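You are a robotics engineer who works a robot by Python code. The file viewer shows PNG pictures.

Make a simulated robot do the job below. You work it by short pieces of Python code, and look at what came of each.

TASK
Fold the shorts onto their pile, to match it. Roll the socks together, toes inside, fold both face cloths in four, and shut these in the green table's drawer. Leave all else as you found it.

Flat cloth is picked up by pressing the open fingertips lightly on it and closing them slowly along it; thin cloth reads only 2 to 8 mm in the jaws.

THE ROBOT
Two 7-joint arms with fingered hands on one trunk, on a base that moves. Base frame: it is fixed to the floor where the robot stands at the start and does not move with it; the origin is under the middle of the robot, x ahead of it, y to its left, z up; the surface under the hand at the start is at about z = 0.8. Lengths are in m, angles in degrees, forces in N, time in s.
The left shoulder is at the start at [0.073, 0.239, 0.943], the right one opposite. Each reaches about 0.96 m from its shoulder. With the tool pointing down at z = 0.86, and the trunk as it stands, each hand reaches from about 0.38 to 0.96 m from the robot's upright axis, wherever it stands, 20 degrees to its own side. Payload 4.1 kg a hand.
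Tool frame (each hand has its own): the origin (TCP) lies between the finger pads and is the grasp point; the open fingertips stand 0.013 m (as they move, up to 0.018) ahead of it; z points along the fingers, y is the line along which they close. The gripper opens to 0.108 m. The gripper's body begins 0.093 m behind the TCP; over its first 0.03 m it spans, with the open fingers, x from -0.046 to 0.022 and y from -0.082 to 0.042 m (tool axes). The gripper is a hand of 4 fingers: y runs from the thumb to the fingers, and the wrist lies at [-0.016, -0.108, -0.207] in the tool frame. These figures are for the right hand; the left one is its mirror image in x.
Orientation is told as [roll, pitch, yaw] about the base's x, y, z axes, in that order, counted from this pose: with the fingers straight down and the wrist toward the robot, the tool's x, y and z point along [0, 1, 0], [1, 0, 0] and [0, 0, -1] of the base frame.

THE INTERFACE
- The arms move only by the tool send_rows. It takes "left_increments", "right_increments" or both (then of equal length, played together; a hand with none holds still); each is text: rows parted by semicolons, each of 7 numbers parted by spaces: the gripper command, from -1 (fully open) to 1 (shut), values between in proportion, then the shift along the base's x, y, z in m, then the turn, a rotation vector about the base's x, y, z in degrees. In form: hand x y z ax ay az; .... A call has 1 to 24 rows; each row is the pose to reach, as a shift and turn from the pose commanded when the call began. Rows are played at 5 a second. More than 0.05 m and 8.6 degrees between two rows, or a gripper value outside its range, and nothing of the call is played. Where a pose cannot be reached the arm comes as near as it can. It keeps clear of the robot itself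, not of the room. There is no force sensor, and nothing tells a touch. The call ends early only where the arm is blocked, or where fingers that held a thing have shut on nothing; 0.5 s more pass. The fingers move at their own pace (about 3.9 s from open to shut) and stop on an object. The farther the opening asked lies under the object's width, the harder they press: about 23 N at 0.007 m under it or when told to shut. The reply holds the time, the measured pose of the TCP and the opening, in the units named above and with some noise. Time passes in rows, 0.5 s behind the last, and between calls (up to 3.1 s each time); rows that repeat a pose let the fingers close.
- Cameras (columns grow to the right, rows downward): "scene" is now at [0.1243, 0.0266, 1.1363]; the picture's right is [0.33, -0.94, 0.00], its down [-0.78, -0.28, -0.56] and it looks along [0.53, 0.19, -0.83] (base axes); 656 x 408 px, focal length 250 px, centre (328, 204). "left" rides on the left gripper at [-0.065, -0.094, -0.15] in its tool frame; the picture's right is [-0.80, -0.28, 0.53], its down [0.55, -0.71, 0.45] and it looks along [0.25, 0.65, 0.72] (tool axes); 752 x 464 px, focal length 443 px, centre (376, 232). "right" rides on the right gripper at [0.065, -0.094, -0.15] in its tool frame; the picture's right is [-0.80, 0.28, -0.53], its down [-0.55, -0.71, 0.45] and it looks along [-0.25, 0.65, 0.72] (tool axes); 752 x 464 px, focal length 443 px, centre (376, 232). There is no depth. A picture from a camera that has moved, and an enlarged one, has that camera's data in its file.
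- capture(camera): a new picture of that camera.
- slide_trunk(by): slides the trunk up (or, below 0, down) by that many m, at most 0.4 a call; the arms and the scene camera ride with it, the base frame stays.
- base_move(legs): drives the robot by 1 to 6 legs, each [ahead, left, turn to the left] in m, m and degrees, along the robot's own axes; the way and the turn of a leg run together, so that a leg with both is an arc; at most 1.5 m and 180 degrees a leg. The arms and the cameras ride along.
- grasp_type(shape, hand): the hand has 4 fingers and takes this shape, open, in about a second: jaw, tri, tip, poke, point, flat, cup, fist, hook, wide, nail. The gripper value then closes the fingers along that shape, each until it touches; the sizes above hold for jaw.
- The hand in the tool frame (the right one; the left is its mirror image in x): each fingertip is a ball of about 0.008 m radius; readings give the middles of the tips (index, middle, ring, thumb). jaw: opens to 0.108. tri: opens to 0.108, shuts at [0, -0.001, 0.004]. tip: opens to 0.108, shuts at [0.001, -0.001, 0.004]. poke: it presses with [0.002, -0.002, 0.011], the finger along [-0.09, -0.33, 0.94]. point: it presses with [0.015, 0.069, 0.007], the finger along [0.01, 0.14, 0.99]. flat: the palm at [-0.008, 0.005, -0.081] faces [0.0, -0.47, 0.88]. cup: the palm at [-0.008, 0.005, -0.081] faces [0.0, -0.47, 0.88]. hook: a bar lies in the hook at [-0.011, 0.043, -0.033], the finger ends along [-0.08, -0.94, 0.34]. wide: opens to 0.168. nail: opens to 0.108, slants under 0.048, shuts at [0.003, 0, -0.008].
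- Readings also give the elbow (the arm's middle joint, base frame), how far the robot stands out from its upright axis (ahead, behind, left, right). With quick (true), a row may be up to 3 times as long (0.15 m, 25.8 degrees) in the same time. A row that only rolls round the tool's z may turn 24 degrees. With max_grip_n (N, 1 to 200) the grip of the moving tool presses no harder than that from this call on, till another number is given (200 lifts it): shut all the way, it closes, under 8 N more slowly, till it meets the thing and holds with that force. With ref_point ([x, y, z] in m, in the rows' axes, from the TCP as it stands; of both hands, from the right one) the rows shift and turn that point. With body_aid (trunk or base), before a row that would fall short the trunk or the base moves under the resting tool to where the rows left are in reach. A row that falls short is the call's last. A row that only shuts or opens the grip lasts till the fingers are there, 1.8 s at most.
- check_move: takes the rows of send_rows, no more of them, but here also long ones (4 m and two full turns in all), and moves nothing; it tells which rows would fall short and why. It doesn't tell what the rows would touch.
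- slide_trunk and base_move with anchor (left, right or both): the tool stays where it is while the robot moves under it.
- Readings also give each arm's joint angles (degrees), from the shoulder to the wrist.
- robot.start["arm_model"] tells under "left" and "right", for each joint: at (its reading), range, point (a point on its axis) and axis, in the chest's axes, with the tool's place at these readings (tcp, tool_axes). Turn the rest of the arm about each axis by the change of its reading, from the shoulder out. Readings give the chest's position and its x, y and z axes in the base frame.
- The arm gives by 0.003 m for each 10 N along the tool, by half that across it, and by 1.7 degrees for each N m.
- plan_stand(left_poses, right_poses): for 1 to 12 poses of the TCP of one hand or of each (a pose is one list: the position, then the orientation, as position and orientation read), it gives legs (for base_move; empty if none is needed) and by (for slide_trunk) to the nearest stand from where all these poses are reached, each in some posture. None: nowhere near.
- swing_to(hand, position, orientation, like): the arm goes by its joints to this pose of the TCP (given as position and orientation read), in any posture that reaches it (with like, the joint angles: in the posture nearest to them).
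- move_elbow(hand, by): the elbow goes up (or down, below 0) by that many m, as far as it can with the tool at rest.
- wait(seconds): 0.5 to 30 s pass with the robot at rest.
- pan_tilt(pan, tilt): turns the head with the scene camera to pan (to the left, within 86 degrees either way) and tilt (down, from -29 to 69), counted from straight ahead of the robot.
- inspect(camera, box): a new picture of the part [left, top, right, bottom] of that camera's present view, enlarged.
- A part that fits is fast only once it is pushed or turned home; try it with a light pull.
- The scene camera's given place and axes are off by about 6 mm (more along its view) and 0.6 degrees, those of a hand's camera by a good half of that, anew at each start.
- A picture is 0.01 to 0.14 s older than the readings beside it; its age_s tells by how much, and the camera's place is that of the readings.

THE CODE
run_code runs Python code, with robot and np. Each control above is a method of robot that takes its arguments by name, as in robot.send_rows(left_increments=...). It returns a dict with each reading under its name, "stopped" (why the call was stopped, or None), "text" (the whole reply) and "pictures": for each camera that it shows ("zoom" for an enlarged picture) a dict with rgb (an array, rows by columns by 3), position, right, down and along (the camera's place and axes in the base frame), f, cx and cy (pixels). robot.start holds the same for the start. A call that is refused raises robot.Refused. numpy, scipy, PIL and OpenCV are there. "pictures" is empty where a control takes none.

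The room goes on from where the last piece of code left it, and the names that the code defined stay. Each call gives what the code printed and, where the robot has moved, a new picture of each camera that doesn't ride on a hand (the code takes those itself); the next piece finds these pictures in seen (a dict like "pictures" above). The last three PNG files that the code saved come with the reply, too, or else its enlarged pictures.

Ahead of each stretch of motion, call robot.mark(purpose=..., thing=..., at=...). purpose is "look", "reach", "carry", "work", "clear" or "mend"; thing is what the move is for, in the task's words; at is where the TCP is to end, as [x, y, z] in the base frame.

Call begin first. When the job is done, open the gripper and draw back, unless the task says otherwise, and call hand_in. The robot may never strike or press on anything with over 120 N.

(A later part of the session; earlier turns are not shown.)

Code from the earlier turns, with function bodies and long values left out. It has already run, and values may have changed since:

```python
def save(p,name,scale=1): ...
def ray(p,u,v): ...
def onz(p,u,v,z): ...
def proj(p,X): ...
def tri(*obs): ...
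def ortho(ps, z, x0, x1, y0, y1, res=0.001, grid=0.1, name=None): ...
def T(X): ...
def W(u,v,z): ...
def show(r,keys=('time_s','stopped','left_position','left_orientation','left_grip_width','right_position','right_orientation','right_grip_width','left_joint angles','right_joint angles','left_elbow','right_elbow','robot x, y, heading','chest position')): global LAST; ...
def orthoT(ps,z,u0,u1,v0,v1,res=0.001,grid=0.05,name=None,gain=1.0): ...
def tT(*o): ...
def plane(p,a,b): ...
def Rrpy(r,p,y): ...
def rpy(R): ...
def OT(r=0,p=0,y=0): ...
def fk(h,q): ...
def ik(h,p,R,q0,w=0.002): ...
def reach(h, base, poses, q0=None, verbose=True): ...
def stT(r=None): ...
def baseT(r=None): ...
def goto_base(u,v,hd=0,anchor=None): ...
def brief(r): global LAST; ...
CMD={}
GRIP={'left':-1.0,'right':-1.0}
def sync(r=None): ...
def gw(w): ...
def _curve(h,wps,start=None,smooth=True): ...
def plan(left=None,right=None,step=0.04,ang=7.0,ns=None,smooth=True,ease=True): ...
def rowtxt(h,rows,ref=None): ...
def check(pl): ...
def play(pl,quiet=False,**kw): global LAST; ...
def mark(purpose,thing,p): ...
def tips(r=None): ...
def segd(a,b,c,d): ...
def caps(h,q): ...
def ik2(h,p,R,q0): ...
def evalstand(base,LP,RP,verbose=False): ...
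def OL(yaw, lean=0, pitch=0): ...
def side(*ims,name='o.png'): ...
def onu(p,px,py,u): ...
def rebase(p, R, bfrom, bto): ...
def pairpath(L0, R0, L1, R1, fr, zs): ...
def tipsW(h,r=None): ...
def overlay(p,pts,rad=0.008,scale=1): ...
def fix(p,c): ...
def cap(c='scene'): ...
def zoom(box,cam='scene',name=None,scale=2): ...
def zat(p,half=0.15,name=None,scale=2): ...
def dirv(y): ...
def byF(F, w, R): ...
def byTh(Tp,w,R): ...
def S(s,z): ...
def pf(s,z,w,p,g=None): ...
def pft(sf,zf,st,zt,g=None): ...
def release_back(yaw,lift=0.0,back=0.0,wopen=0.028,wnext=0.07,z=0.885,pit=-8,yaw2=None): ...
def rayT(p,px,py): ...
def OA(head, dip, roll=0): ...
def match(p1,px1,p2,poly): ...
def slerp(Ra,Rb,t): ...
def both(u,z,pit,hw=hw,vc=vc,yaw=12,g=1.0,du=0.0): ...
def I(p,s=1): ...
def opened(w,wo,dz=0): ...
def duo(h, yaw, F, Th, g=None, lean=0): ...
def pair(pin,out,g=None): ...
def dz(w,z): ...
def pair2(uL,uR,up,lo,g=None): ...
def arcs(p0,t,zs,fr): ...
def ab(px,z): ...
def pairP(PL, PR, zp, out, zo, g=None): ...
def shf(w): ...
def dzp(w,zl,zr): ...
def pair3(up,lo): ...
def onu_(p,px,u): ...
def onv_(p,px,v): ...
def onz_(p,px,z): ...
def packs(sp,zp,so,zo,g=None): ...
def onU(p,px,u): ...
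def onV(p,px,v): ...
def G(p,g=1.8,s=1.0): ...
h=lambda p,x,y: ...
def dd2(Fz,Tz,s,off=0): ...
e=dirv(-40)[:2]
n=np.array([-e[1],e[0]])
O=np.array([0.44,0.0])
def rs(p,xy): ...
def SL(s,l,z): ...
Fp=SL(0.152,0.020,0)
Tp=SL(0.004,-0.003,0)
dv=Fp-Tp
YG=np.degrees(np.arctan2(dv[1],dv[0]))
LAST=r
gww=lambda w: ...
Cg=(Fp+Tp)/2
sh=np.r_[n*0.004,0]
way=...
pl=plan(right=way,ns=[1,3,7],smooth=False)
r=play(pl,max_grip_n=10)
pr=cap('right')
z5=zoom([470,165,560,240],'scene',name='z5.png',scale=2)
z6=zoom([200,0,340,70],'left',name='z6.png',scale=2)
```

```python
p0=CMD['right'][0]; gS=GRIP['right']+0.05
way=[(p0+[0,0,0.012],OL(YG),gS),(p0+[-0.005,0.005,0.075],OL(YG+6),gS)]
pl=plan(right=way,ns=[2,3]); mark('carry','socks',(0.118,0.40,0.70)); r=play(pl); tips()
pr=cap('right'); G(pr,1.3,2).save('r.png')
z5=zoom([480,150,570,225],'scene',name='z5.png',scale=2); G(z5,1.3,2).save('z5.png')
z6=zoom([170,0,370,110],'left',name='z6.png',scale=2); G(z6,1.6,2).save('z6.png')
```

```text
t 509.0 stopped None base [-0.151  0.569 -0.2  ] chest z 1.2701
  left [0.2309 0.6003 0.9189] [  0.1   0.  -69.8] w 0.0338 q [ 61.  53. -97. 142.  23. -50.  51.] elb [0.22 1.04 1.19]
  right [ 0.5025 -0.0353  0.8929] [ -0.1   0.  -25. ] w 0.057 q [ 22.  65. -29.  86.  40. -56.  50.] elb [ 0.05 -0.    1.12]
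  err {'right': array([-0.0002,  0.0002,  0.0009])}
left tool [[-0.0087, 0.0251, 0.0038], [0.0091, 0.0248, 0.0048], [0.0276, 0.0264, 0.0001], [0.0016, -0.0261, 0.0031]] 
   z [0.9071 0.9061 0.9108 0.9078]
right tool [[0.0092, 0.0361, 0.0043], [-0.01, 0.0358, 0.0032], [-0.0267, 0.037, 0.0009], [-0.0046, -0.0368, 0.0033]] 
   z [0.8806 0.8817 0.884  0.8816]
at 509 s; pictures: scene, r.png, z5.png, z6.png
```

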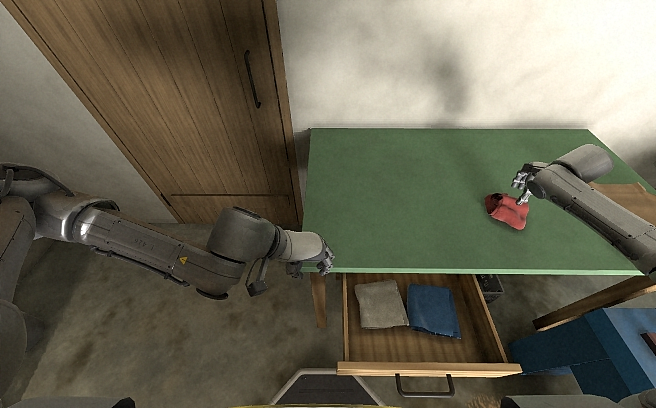

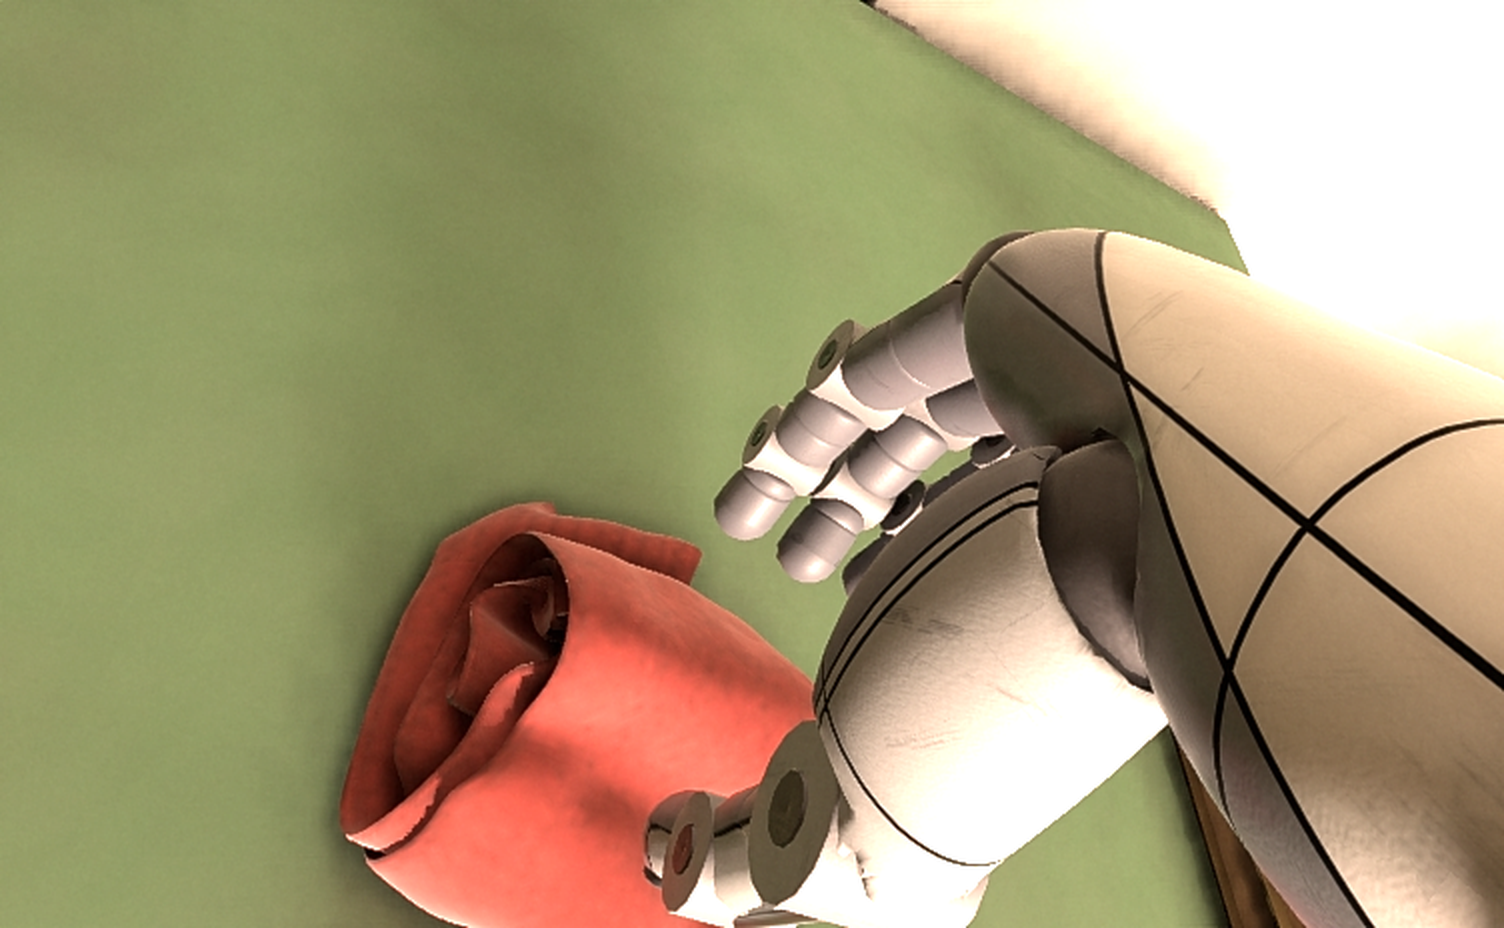

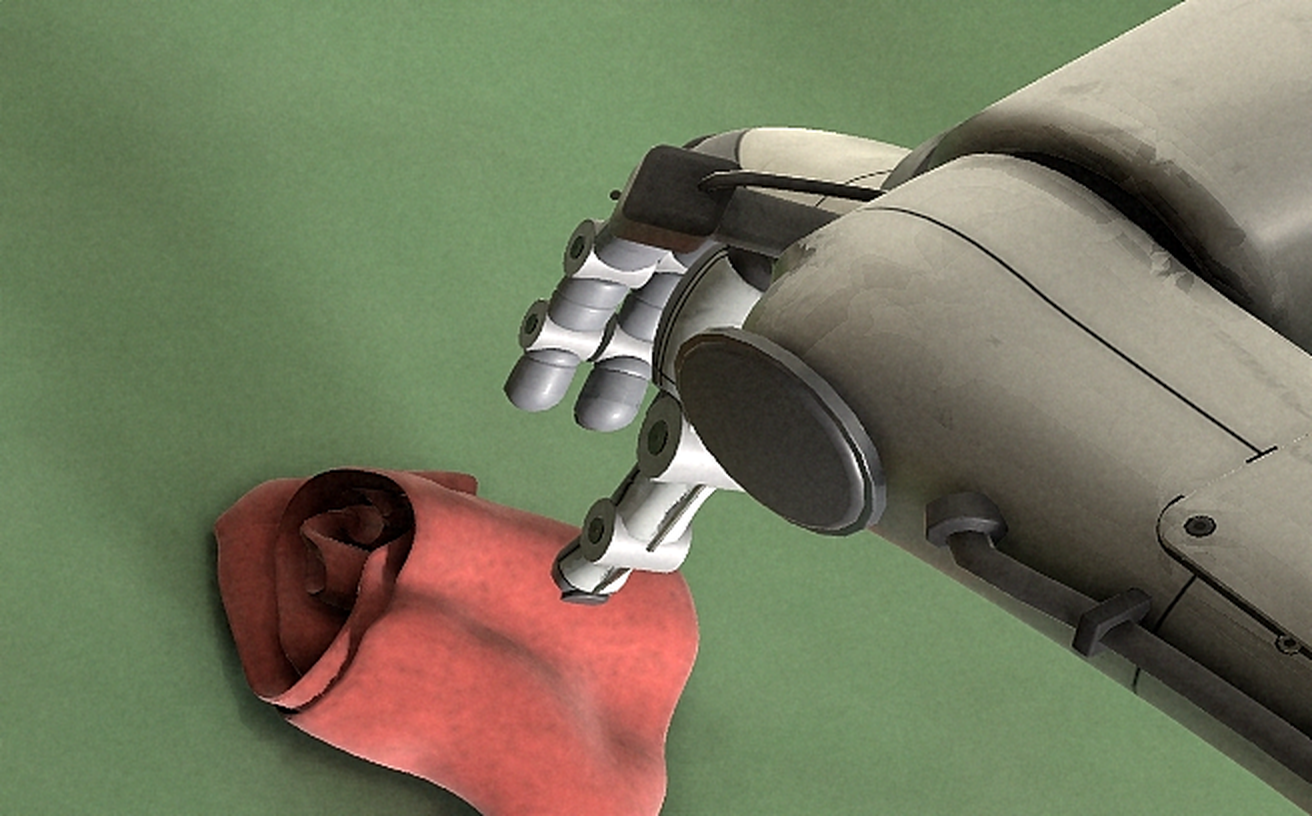

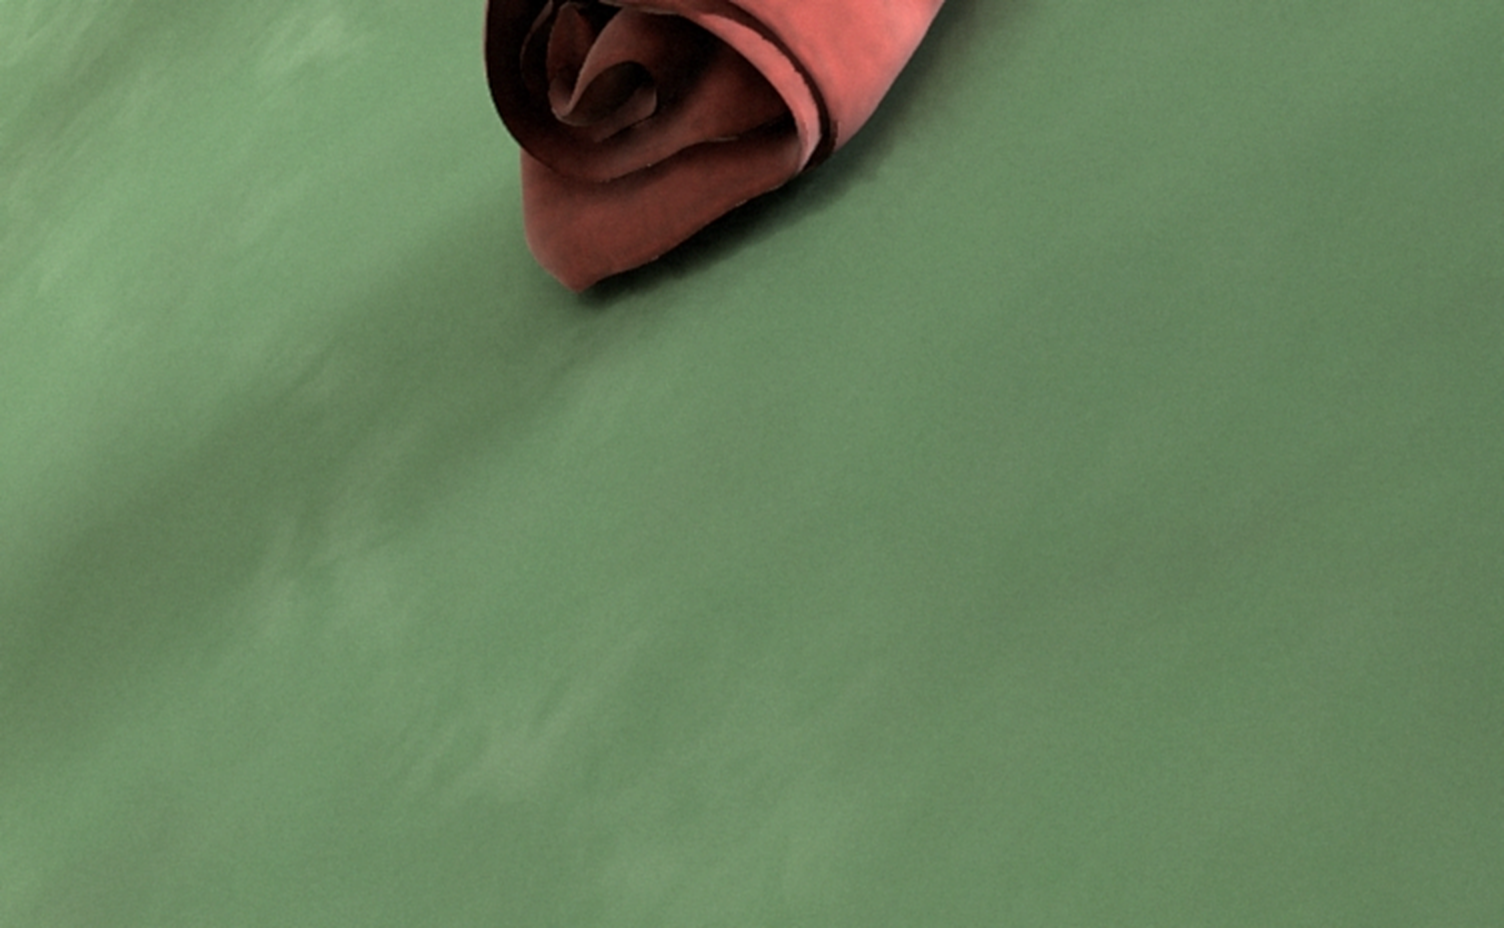

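```python
z5=zoom([470,175,550,240],'scene',name='z5.png',scale=2); G(z5,1.3,2).save('z5.png')
orthoT(pr,0.825,0.38,0.64,-0.17,0.09,0.0003,0.02,'o.png',gain=1.3)
orthoT(z5,0.815,0.38,0.64,-0.17,0.09,0.0003,0.02,'o2.png',gain=1.3)
print(LAST['text'][:1200])
```

```text
time_s: 509.0
left_position: [0.3811, 0.5181, 0.9189]
left_orientation: [0.1, 0.0, -85.1]
left_grip_width: 0.0338
left_shape: jaw
left_fingertips: [[-0.0087, 0.0251, 0.0038], [0.0091, 0.0248, 0.0048], [0.0276, 0.0264, 0.0001], [0.0016, -0.0261, 0.0031]]
left_joint angles: [61.4, 53.2, -97.3, 142.5, 23.1, -50.3, 50.6]
left_elbow: [0.49, 0.948, 1.187]
right_position: [0.4754, -0.1667, 0.8929]
right_orientation: [-0.1, 0.0, -40.3]
right_grip_width: 0.057
right_shape: wide
right_fingertips: [[0.0092, 0.0361, 0.0043], [-0.01, 0.0358, 0.0032], [-0.0267, 0.037, 0.0009], [-0.0046, -0.0368, 0.0033]]
right_joint angles: [22.3, 64.7, -28.9, 85.9, 40.3, -56.0, 49.5]
right_elbow: [0.051, -0.015, 1.124]
right joints allow a turn about the tool's z of: [110.0, -80.0]
trunk travel left (down, up): [-0.777, 0.163]
robot x, y, heading: [0.0048, 0.5883, -15.5]
stands out: [0.72, 0.29, 0.55, 0.67]
chest position: [0.0062, 0.5867, 1.2701]
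chest axes: [[0.9644, -0.2644, -0.0033], [0.2644, 0.9644, 0.0011], [0.0029, -0.0019, 1.0]]
head pan, tilt: [0.0, 50.0]
at 509 s; pictures: z5.png, o.png, o2.png
```

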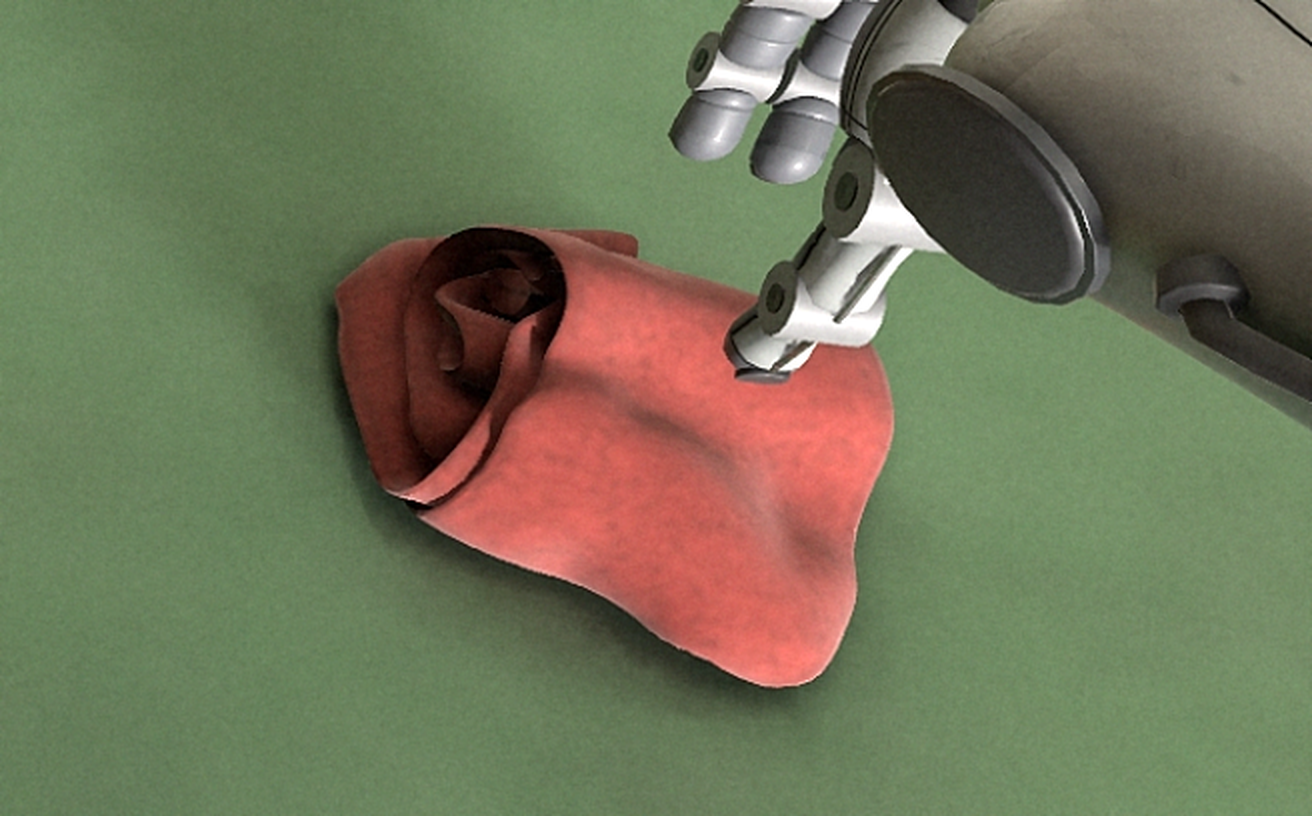

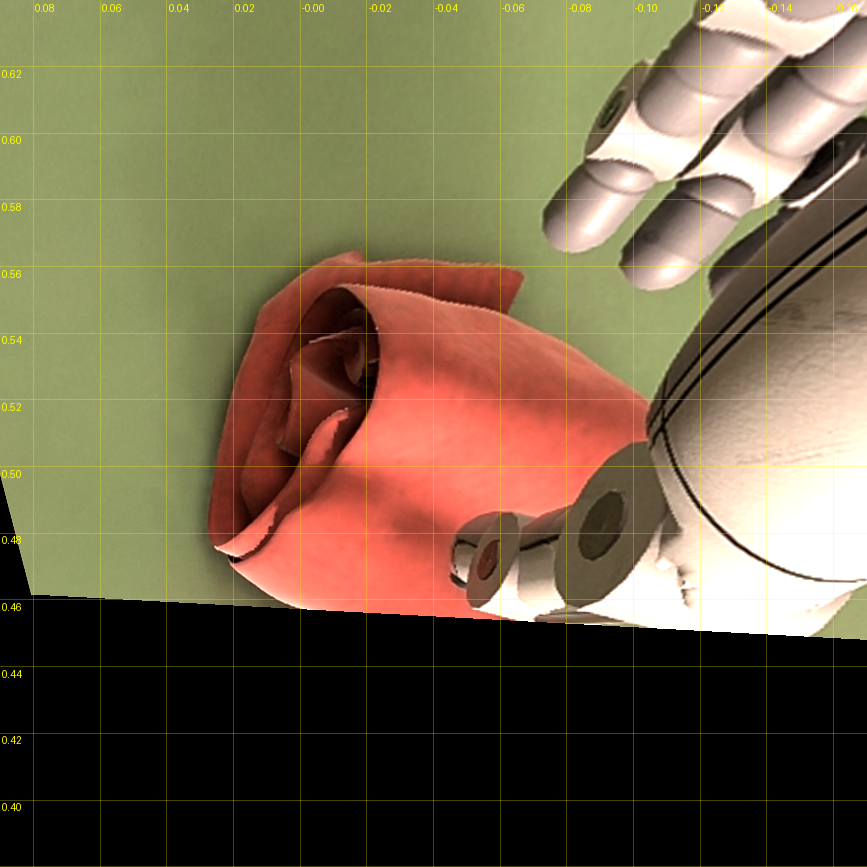

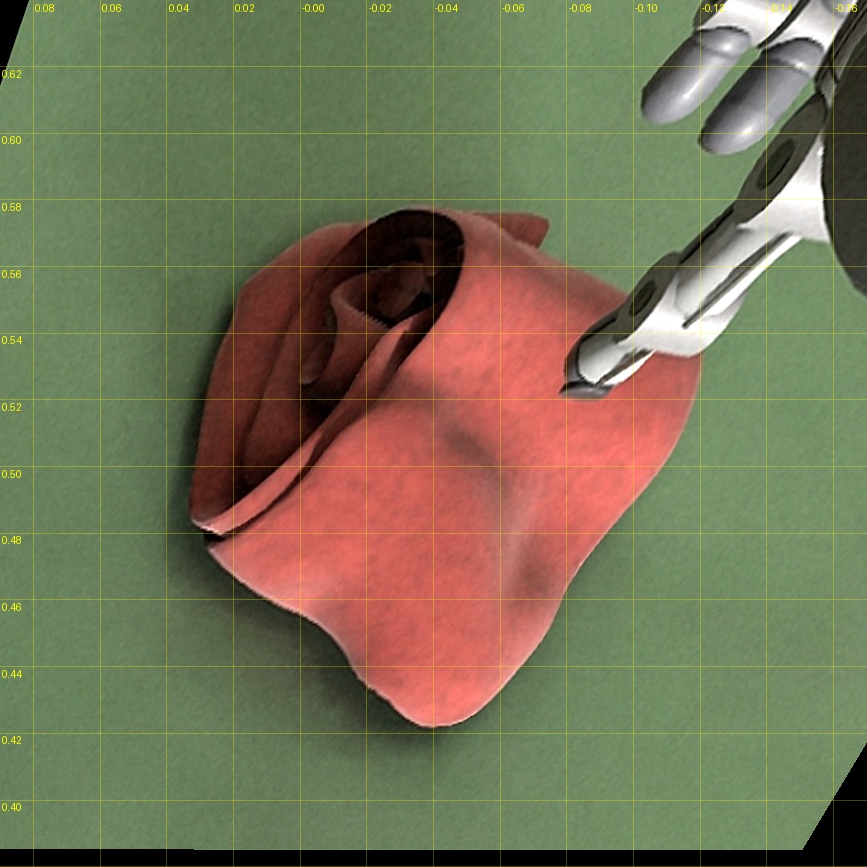

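```python
Fp=np.array([0.576,-0.065,0]); Tp=np.array([0.441,-0.002,0]); dv=Fp-Tp; YG=np.degrees(np.arctan2(dv[1],dv[0])); Cg=(Fp+Tp)/2; print(YG,np.linalg.norm(dv),Cg)
mark('mend','socks',Cg+[0,0,0.82])
way=[(Cg+[0,0,0.872],OL(YG),gww(0.125)),(Cg+[0,0,0.845],OL(YG),gww(0.138)),(Cg+[0,0,0.813],OL(YG),gww(0.134)),
     (Cg+[0,0,0.8165],OL(YG),gww(0.108)),(Cg+[0,0,0.821],OL(YG),gww(0.04)),(Cg+[0,0,0.822],OL(YG),1.0)]
pl=plan(right=way,ns=[8,2,2,3,7,2],smooth=False); print(len(pl['right']))
r=play(pl,max_grip_n=12); tips()
pr=cap('right'); G(pr,1.3,2).save('r.png')
z5=zoom([470,165,560,240],'scene',name='z5.png',scale=2); G(z5,1.3,2).save('z5.png')
z6=zoom([200,0,340,70],'left',name='z6.png',scale=2); G(z6,1.6,2).save('z6.png')
```

```text
-25.01689347810003 0.1489765082152216 [ 0.5085 -0.0335  0.    ]
24
t 515.4 stopped None base [-0.151  0.569 -0.2  ] chest z 1.2706
  left [0.2311 0.6002 0.9189] [  0.1   0.  -69.8] w 0.0338 q [ 61.  53. -97. 142.  23. -50.  51.] elb [0.22 1.04 1.19]
  right [ 0.5079 -0.0332  0.8218] [ -0.1   0.  -25. ] w 0.026 q [ 22.  58. -32.  77.  36. -49.  49.] elb [0.06 0.02 1.09]
  err {'right': array([-0.0006,  0.0003, -0.0002])}
left tool [[-0.0087, 0.0251, 0.0038], [0.0091, 0.0248, 0.0048], [0.0276, 0.0264, 0.0001], [0.0016, -0.0261, 0.0031]] 
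   z [0.9071 0.9061 0.9108 0.9078]
right tool [[0.0072, 0.0179, 0.0034], [-0.0095, 0.0197, 0.0032], [-0.0272, 0.0168, -0.0002], [0.0002, -0.014, 0.0007]] 
   z [0.8104 0.8106 0.814  0.8131]
at 516 s; pictures: scene, r.png, z5.png, z6.png
```

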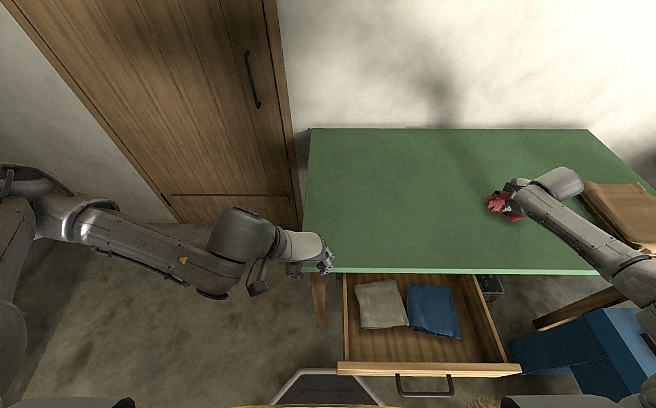

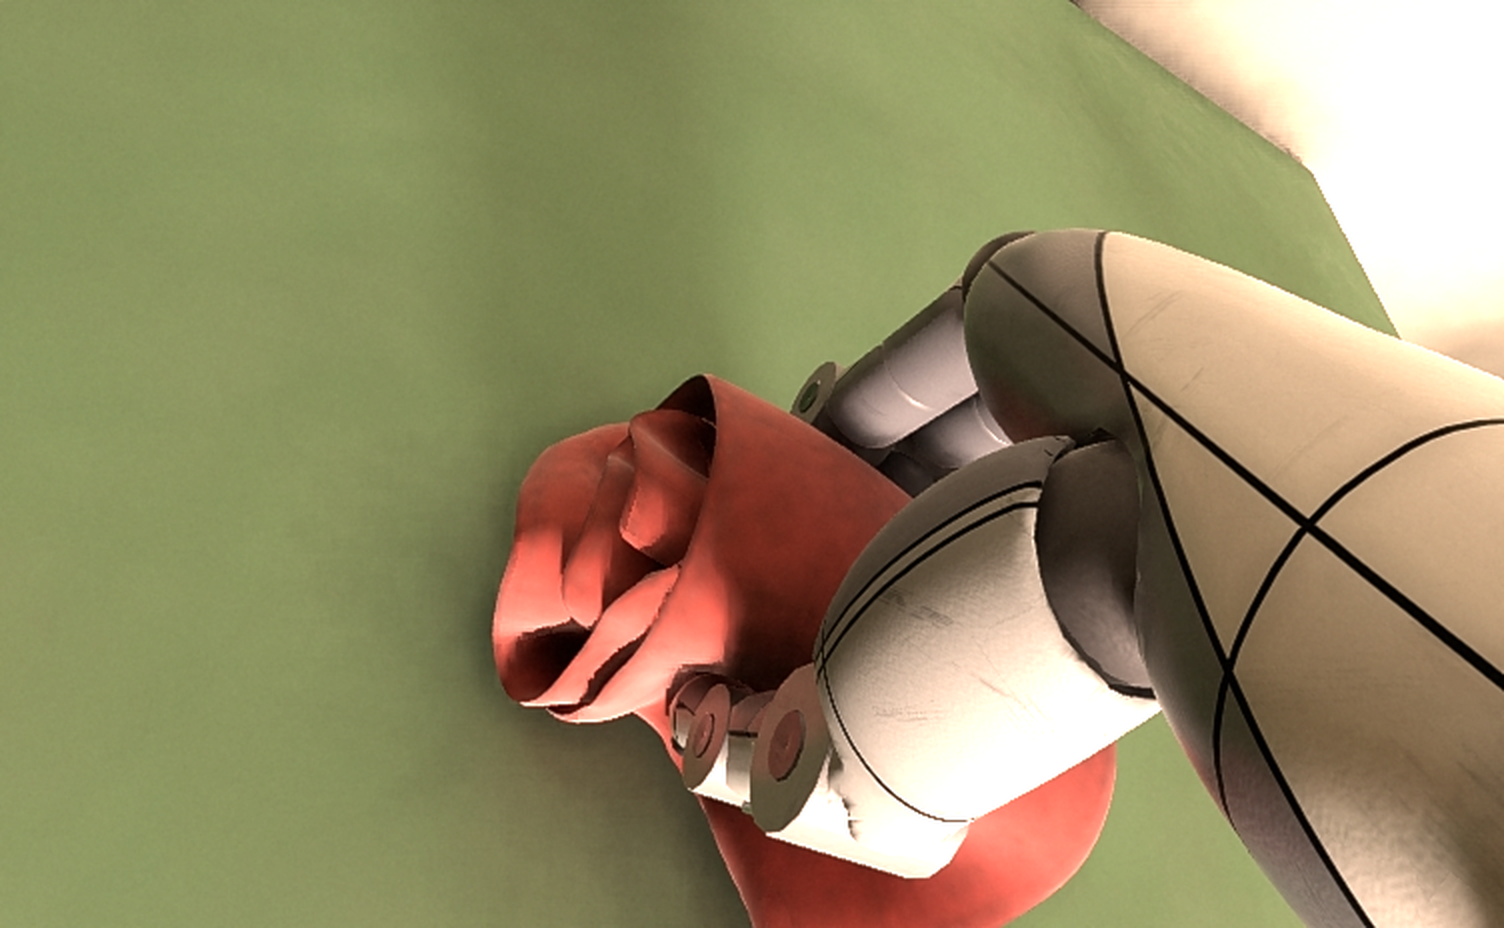

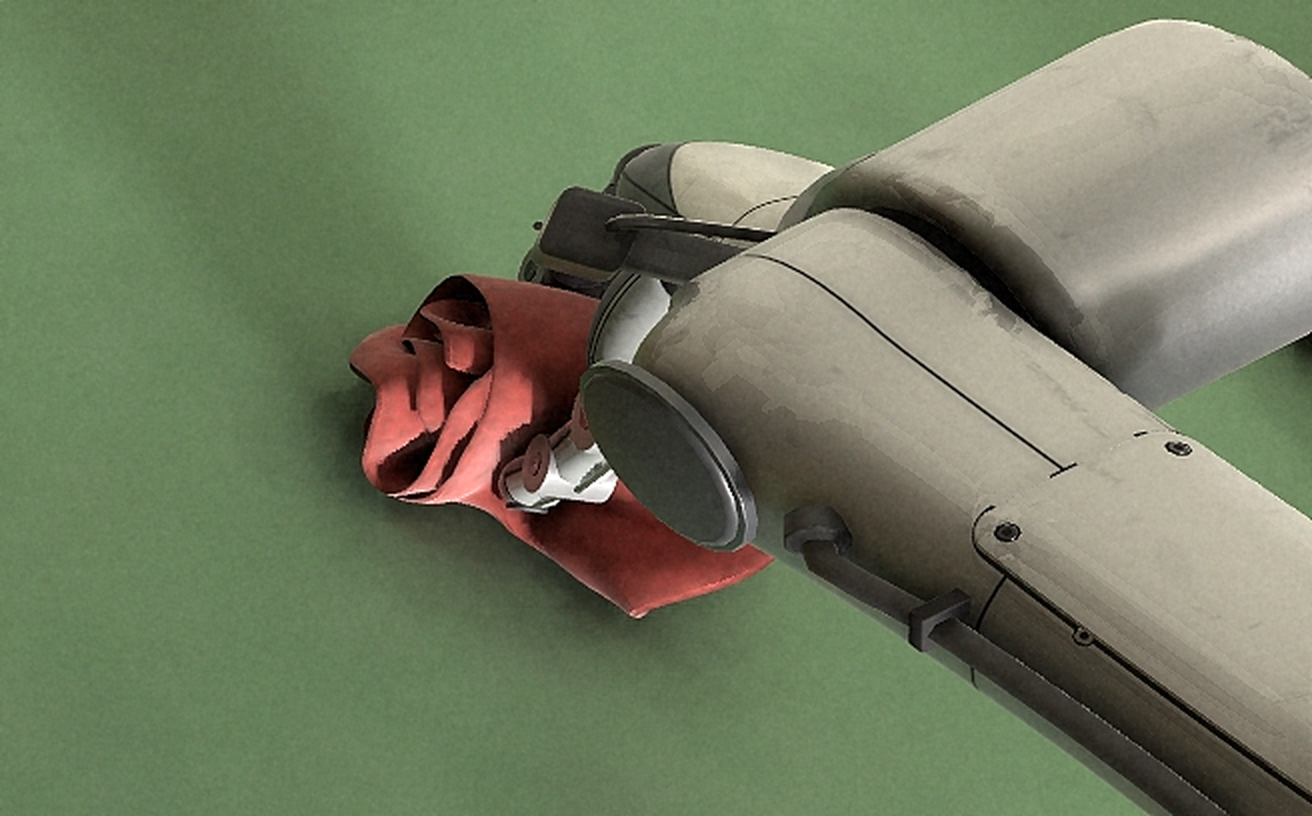

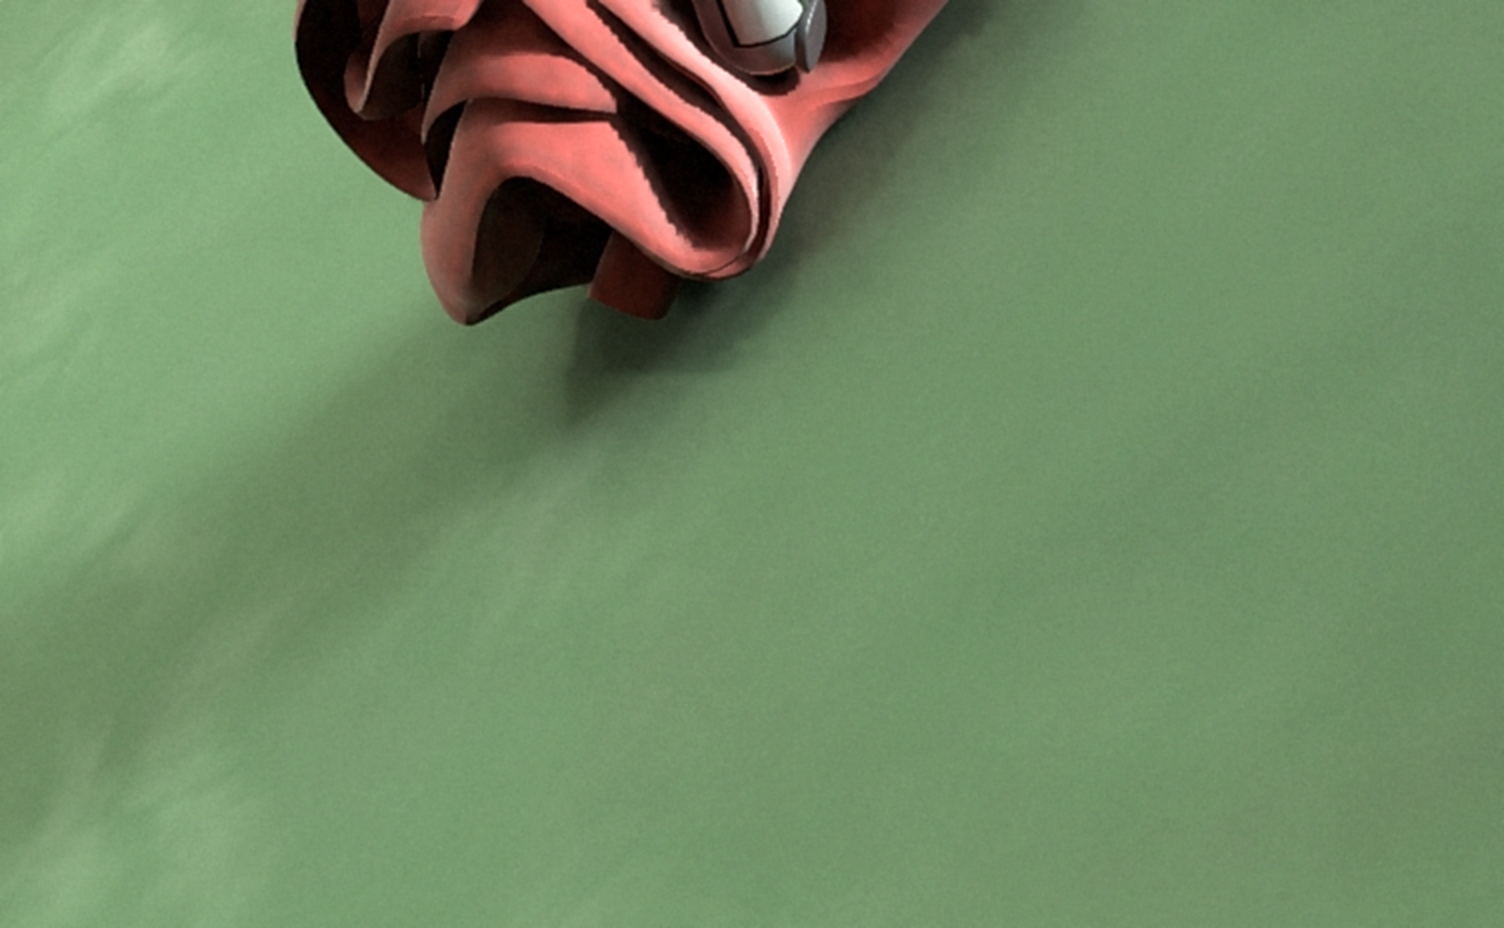

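```python
p0=CMD['right'][0]
way=[(p0+[0,0,0.02],OL(YG),1),(np.array([0.475,0.0,0.905]),OL(-12),1),(np.array([0.30,0.19,0.915]),OL(40),1),(np.array([0.16,0.345,0.875]),OL(78),1),(np.array([0.128,0.39,0.815]),OL(90),1)]
pl=plan(right=way,ns=[2,0,0,0,3],step=0.04,ang=7); c=check(pl); print(len(pl['right']),c['text'][:100])
if 'every row' in c['text']:
    mark('carry','socks',(0.122,0.39,0.70)); r=play(pl); tips()
pr=cap('right'); G(pr,1.3,1.5).save('r.png')
z5=zoom([330,270,490,370],'scene',name='z5.png',scale=2); G(z5,1.5,2).save('z5.png')
z6=zoom([440,20,752,260],'left',name='z6.png',scale=2); G(z6,1.6,2).save('z6.png')
```

```text
check (20 rows): every row is in reach
right fingertips at the last pose, as now bent (base frame): [[0.222, 0.36, 0.813], [0.241, 0.359, 0.813], [0.256, 0.35, 0.816], [0.222, 0.328, 0.815]]
20 every row is in reach
right fingertips at the last pose, as now bent (base frame): [[0.222, 0.36, 0.
t 520.8 stopped None base [-0.151  0.569 -0.2  ] chest z 1.2702
  left [0.2315 0.6007 0.9188] [  0.1   0.  -69.8] w 0.0338 q [ 61.  53. -97. 142.  23. -50.  50.] elb [0.22 1.04 1.19]
  right [0.1273 0.3905 0.8158] [ 0.2  0.3 89.7] w 0.0158 q [  52.   72. -118.  138.    7.  -22.   26.] elb [0.12 0.   1.21]
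  err {'right': array([-0.0007,  0.0005,  0.0008])}
left tool [[-0.0087, 0.0251, 0.0038], [0.0091, 0.0248, 0.0048], [0.0276, 0.0264, 0.0001], [0.0016, -0.0261, 0.0031]] 
   z [0.907  0.906  0.9107 0.9077]
right tool [[0.0075, 0.0155, 0.0049], [-0.0104, 0.0177, 0.0047], [-0.0268, 0.0098, -0.0002], [0.0003, -0.0129, 0.0024]] 
   z [0.8028 0.803  0.8079 0.8055]
at 521 s; pictures: scene, r.png, z5.png, z6.png
```

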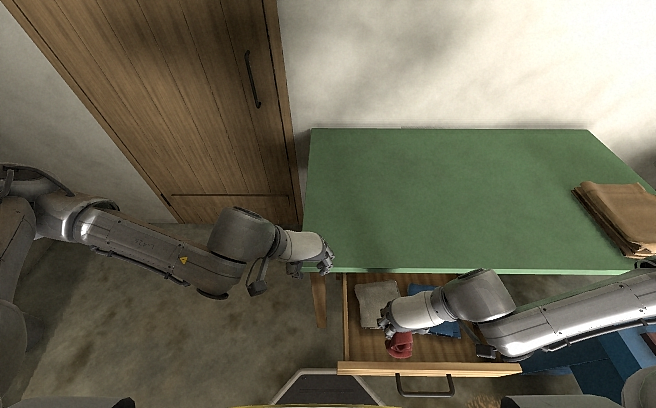

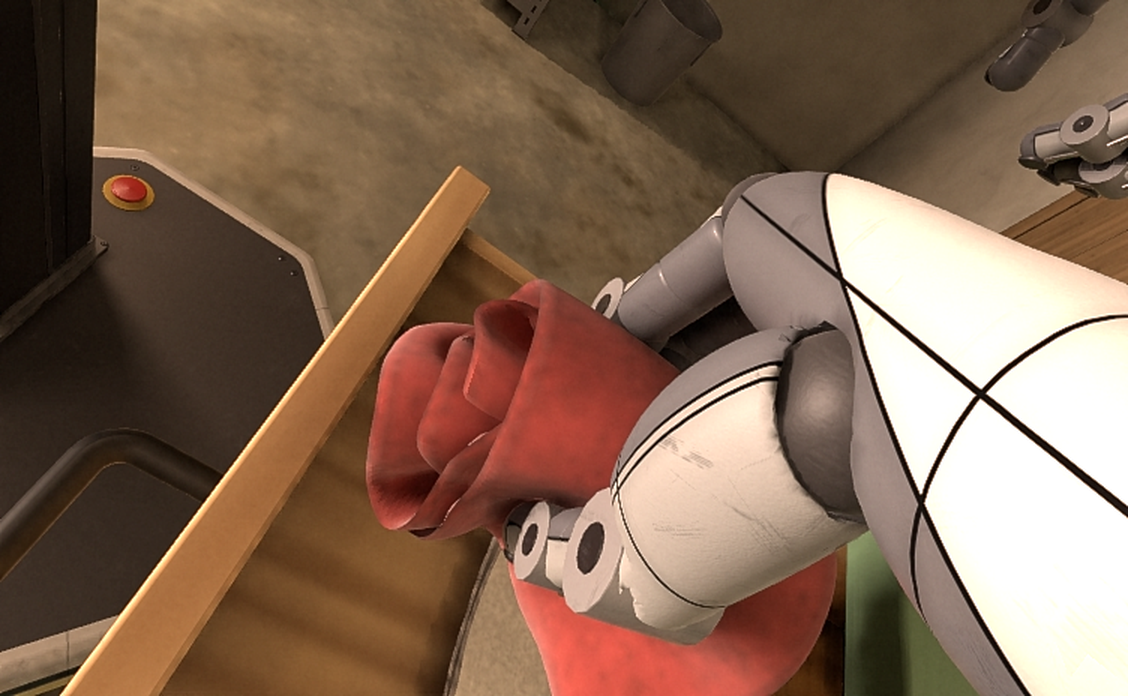

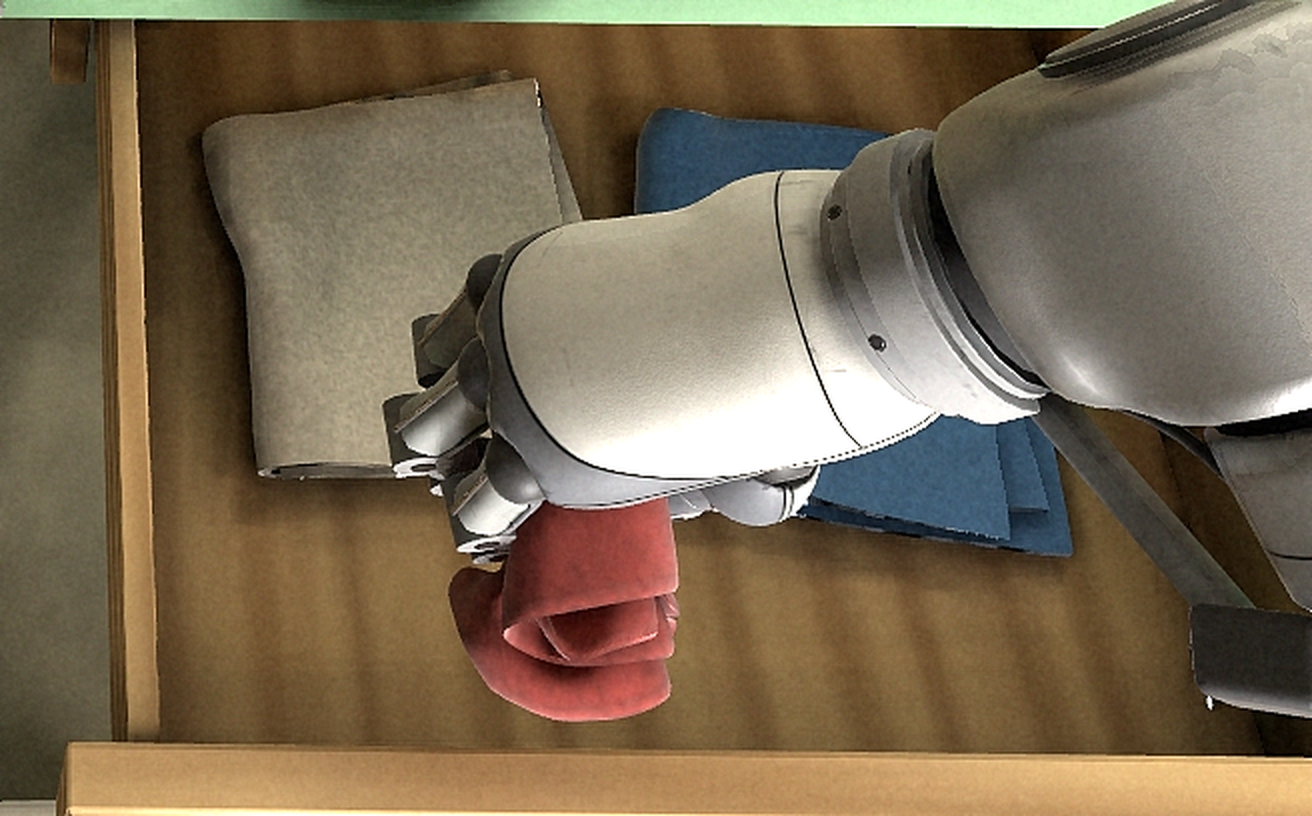

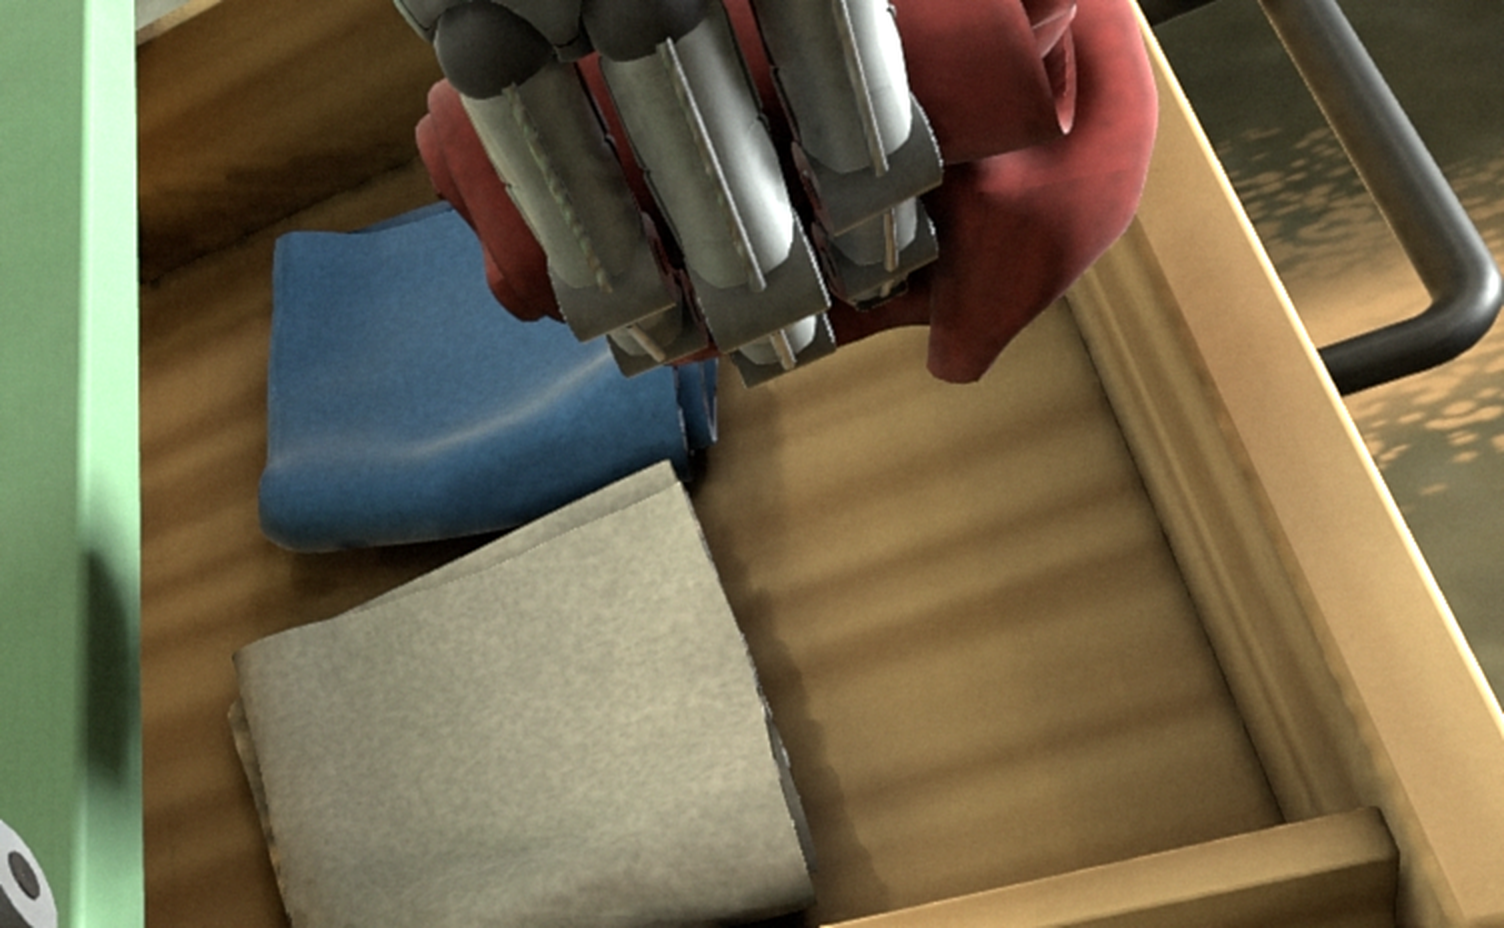

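```python
print('near end',onz_(z5,(575,720),0.825),onz_(z6,(1155,110),0.825),'far',onz_(z6,(416,135),0.825))
print('panel top inner',onz_(z5,(575,748),0.77),'white edge',onz_(z5,(300,476),0.676), 'floor/panel',onz_(z6,(1190,620),0.674))
print('lowest',tT(h(z5,452,590),h(z6,955,378)))
way=[(np.array([0.126,0.395,0.75]),OL(90),1),(np.array([0.124,0.398,0.697]),OL(90),1)]
pl=plan(right=way,ns=[2,4]); c=check(pl); print(len(pl['right']),c['text'][:100])
```

```text
near end [0.074  0.4042 0.825 ] [0.0752 0.412  0.825 ] far [0.1941 0.3328 0.825 ]
panel top inner [0.0748 0.3917 0.77  ] white edge [0.1704 0.4512 0.676 ] floor/panel [0.0772 0.4139 0.674 ]
lowest (array([0.112 , 0.4264, 0.7951]), [array([ 0.4, -1.4]), array([2.6, 0.2])])
check (6 rows): every row is in reach
right fingertips at the last pose, as now bent (base frame): [[0.22, 0.368, 0.694], [0.238, 0.365, 0.694], [0.253, 0.355, 0.698], [0.221, 0.339, 0.696]]
6 every row is in reach
right fingertips at the last pose, as now bent (base frame): [[0.22, 0.368, 0.
at 521 s; pictures: scene
```

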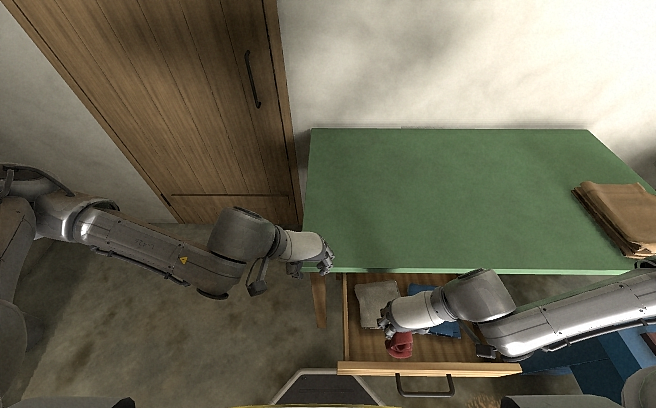

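```python
way=[(np.array([0.137,0.396,0.765]),OL(90),1),(np.array([0.134,0.400,0.698]),OL(90),1)]
pl=plan(right=way,ns=[2,4]); mark('carry','socks',way[-1][0]); r=play(pl); tips()
pr=cap('right'); G(pr,1.5,1.5).save('r.png')
z5=zoom([330,270,490,370],'scene',name='z5.png',scale=2); G(z5,1.5,2).save('z5.png')
z6=zoom([440,20,752,260],'left',name='z6.png',scale=2); G(z6,1.6,2).save('z6.png')
```

```text
t 522.9 stopped None base [-0.151  0.569 -0.2  ] chest z 1.2702
  left [0.2311 0.6006 0.9189] [  0.1  -0.1 -69.8] w 0.0338 q [ 61.  53. -97. 142.  23. -50.  50.] elb [0.22 1.04 1.19]
  right [0.1329 0.4003 0.6984] [-0.2  0.2 90.1] w 0.0139 q [  39.   60. -111.  119.    4.  -16.   24.] elb [0.11 0.03 1.12]
  err {'right': array([-0.0011,  0.0003,  0.0004])}
left tool [[-0.0087, 0.0251, 0.0038], [0.0091, 0.0248, 0.0048], [0.0276, 0.0264, 0.0001], [0.0016, -0.0261, 0.0031]] 
   z [0.9071 0.9062 0.9109 0.9078]
right tool [[0.009, 0.0135, 0.0041], [-0.0098, 0.0158, 0.0036], [-0.0274, 0.0098, 0.0008], [0.0003, -0.0129, 0.0024]] 
   z [0.6862 0.6868 0.6897 0.688 ]
at 523 s; pictures: scene, r.png, z5.png, z6.png
```

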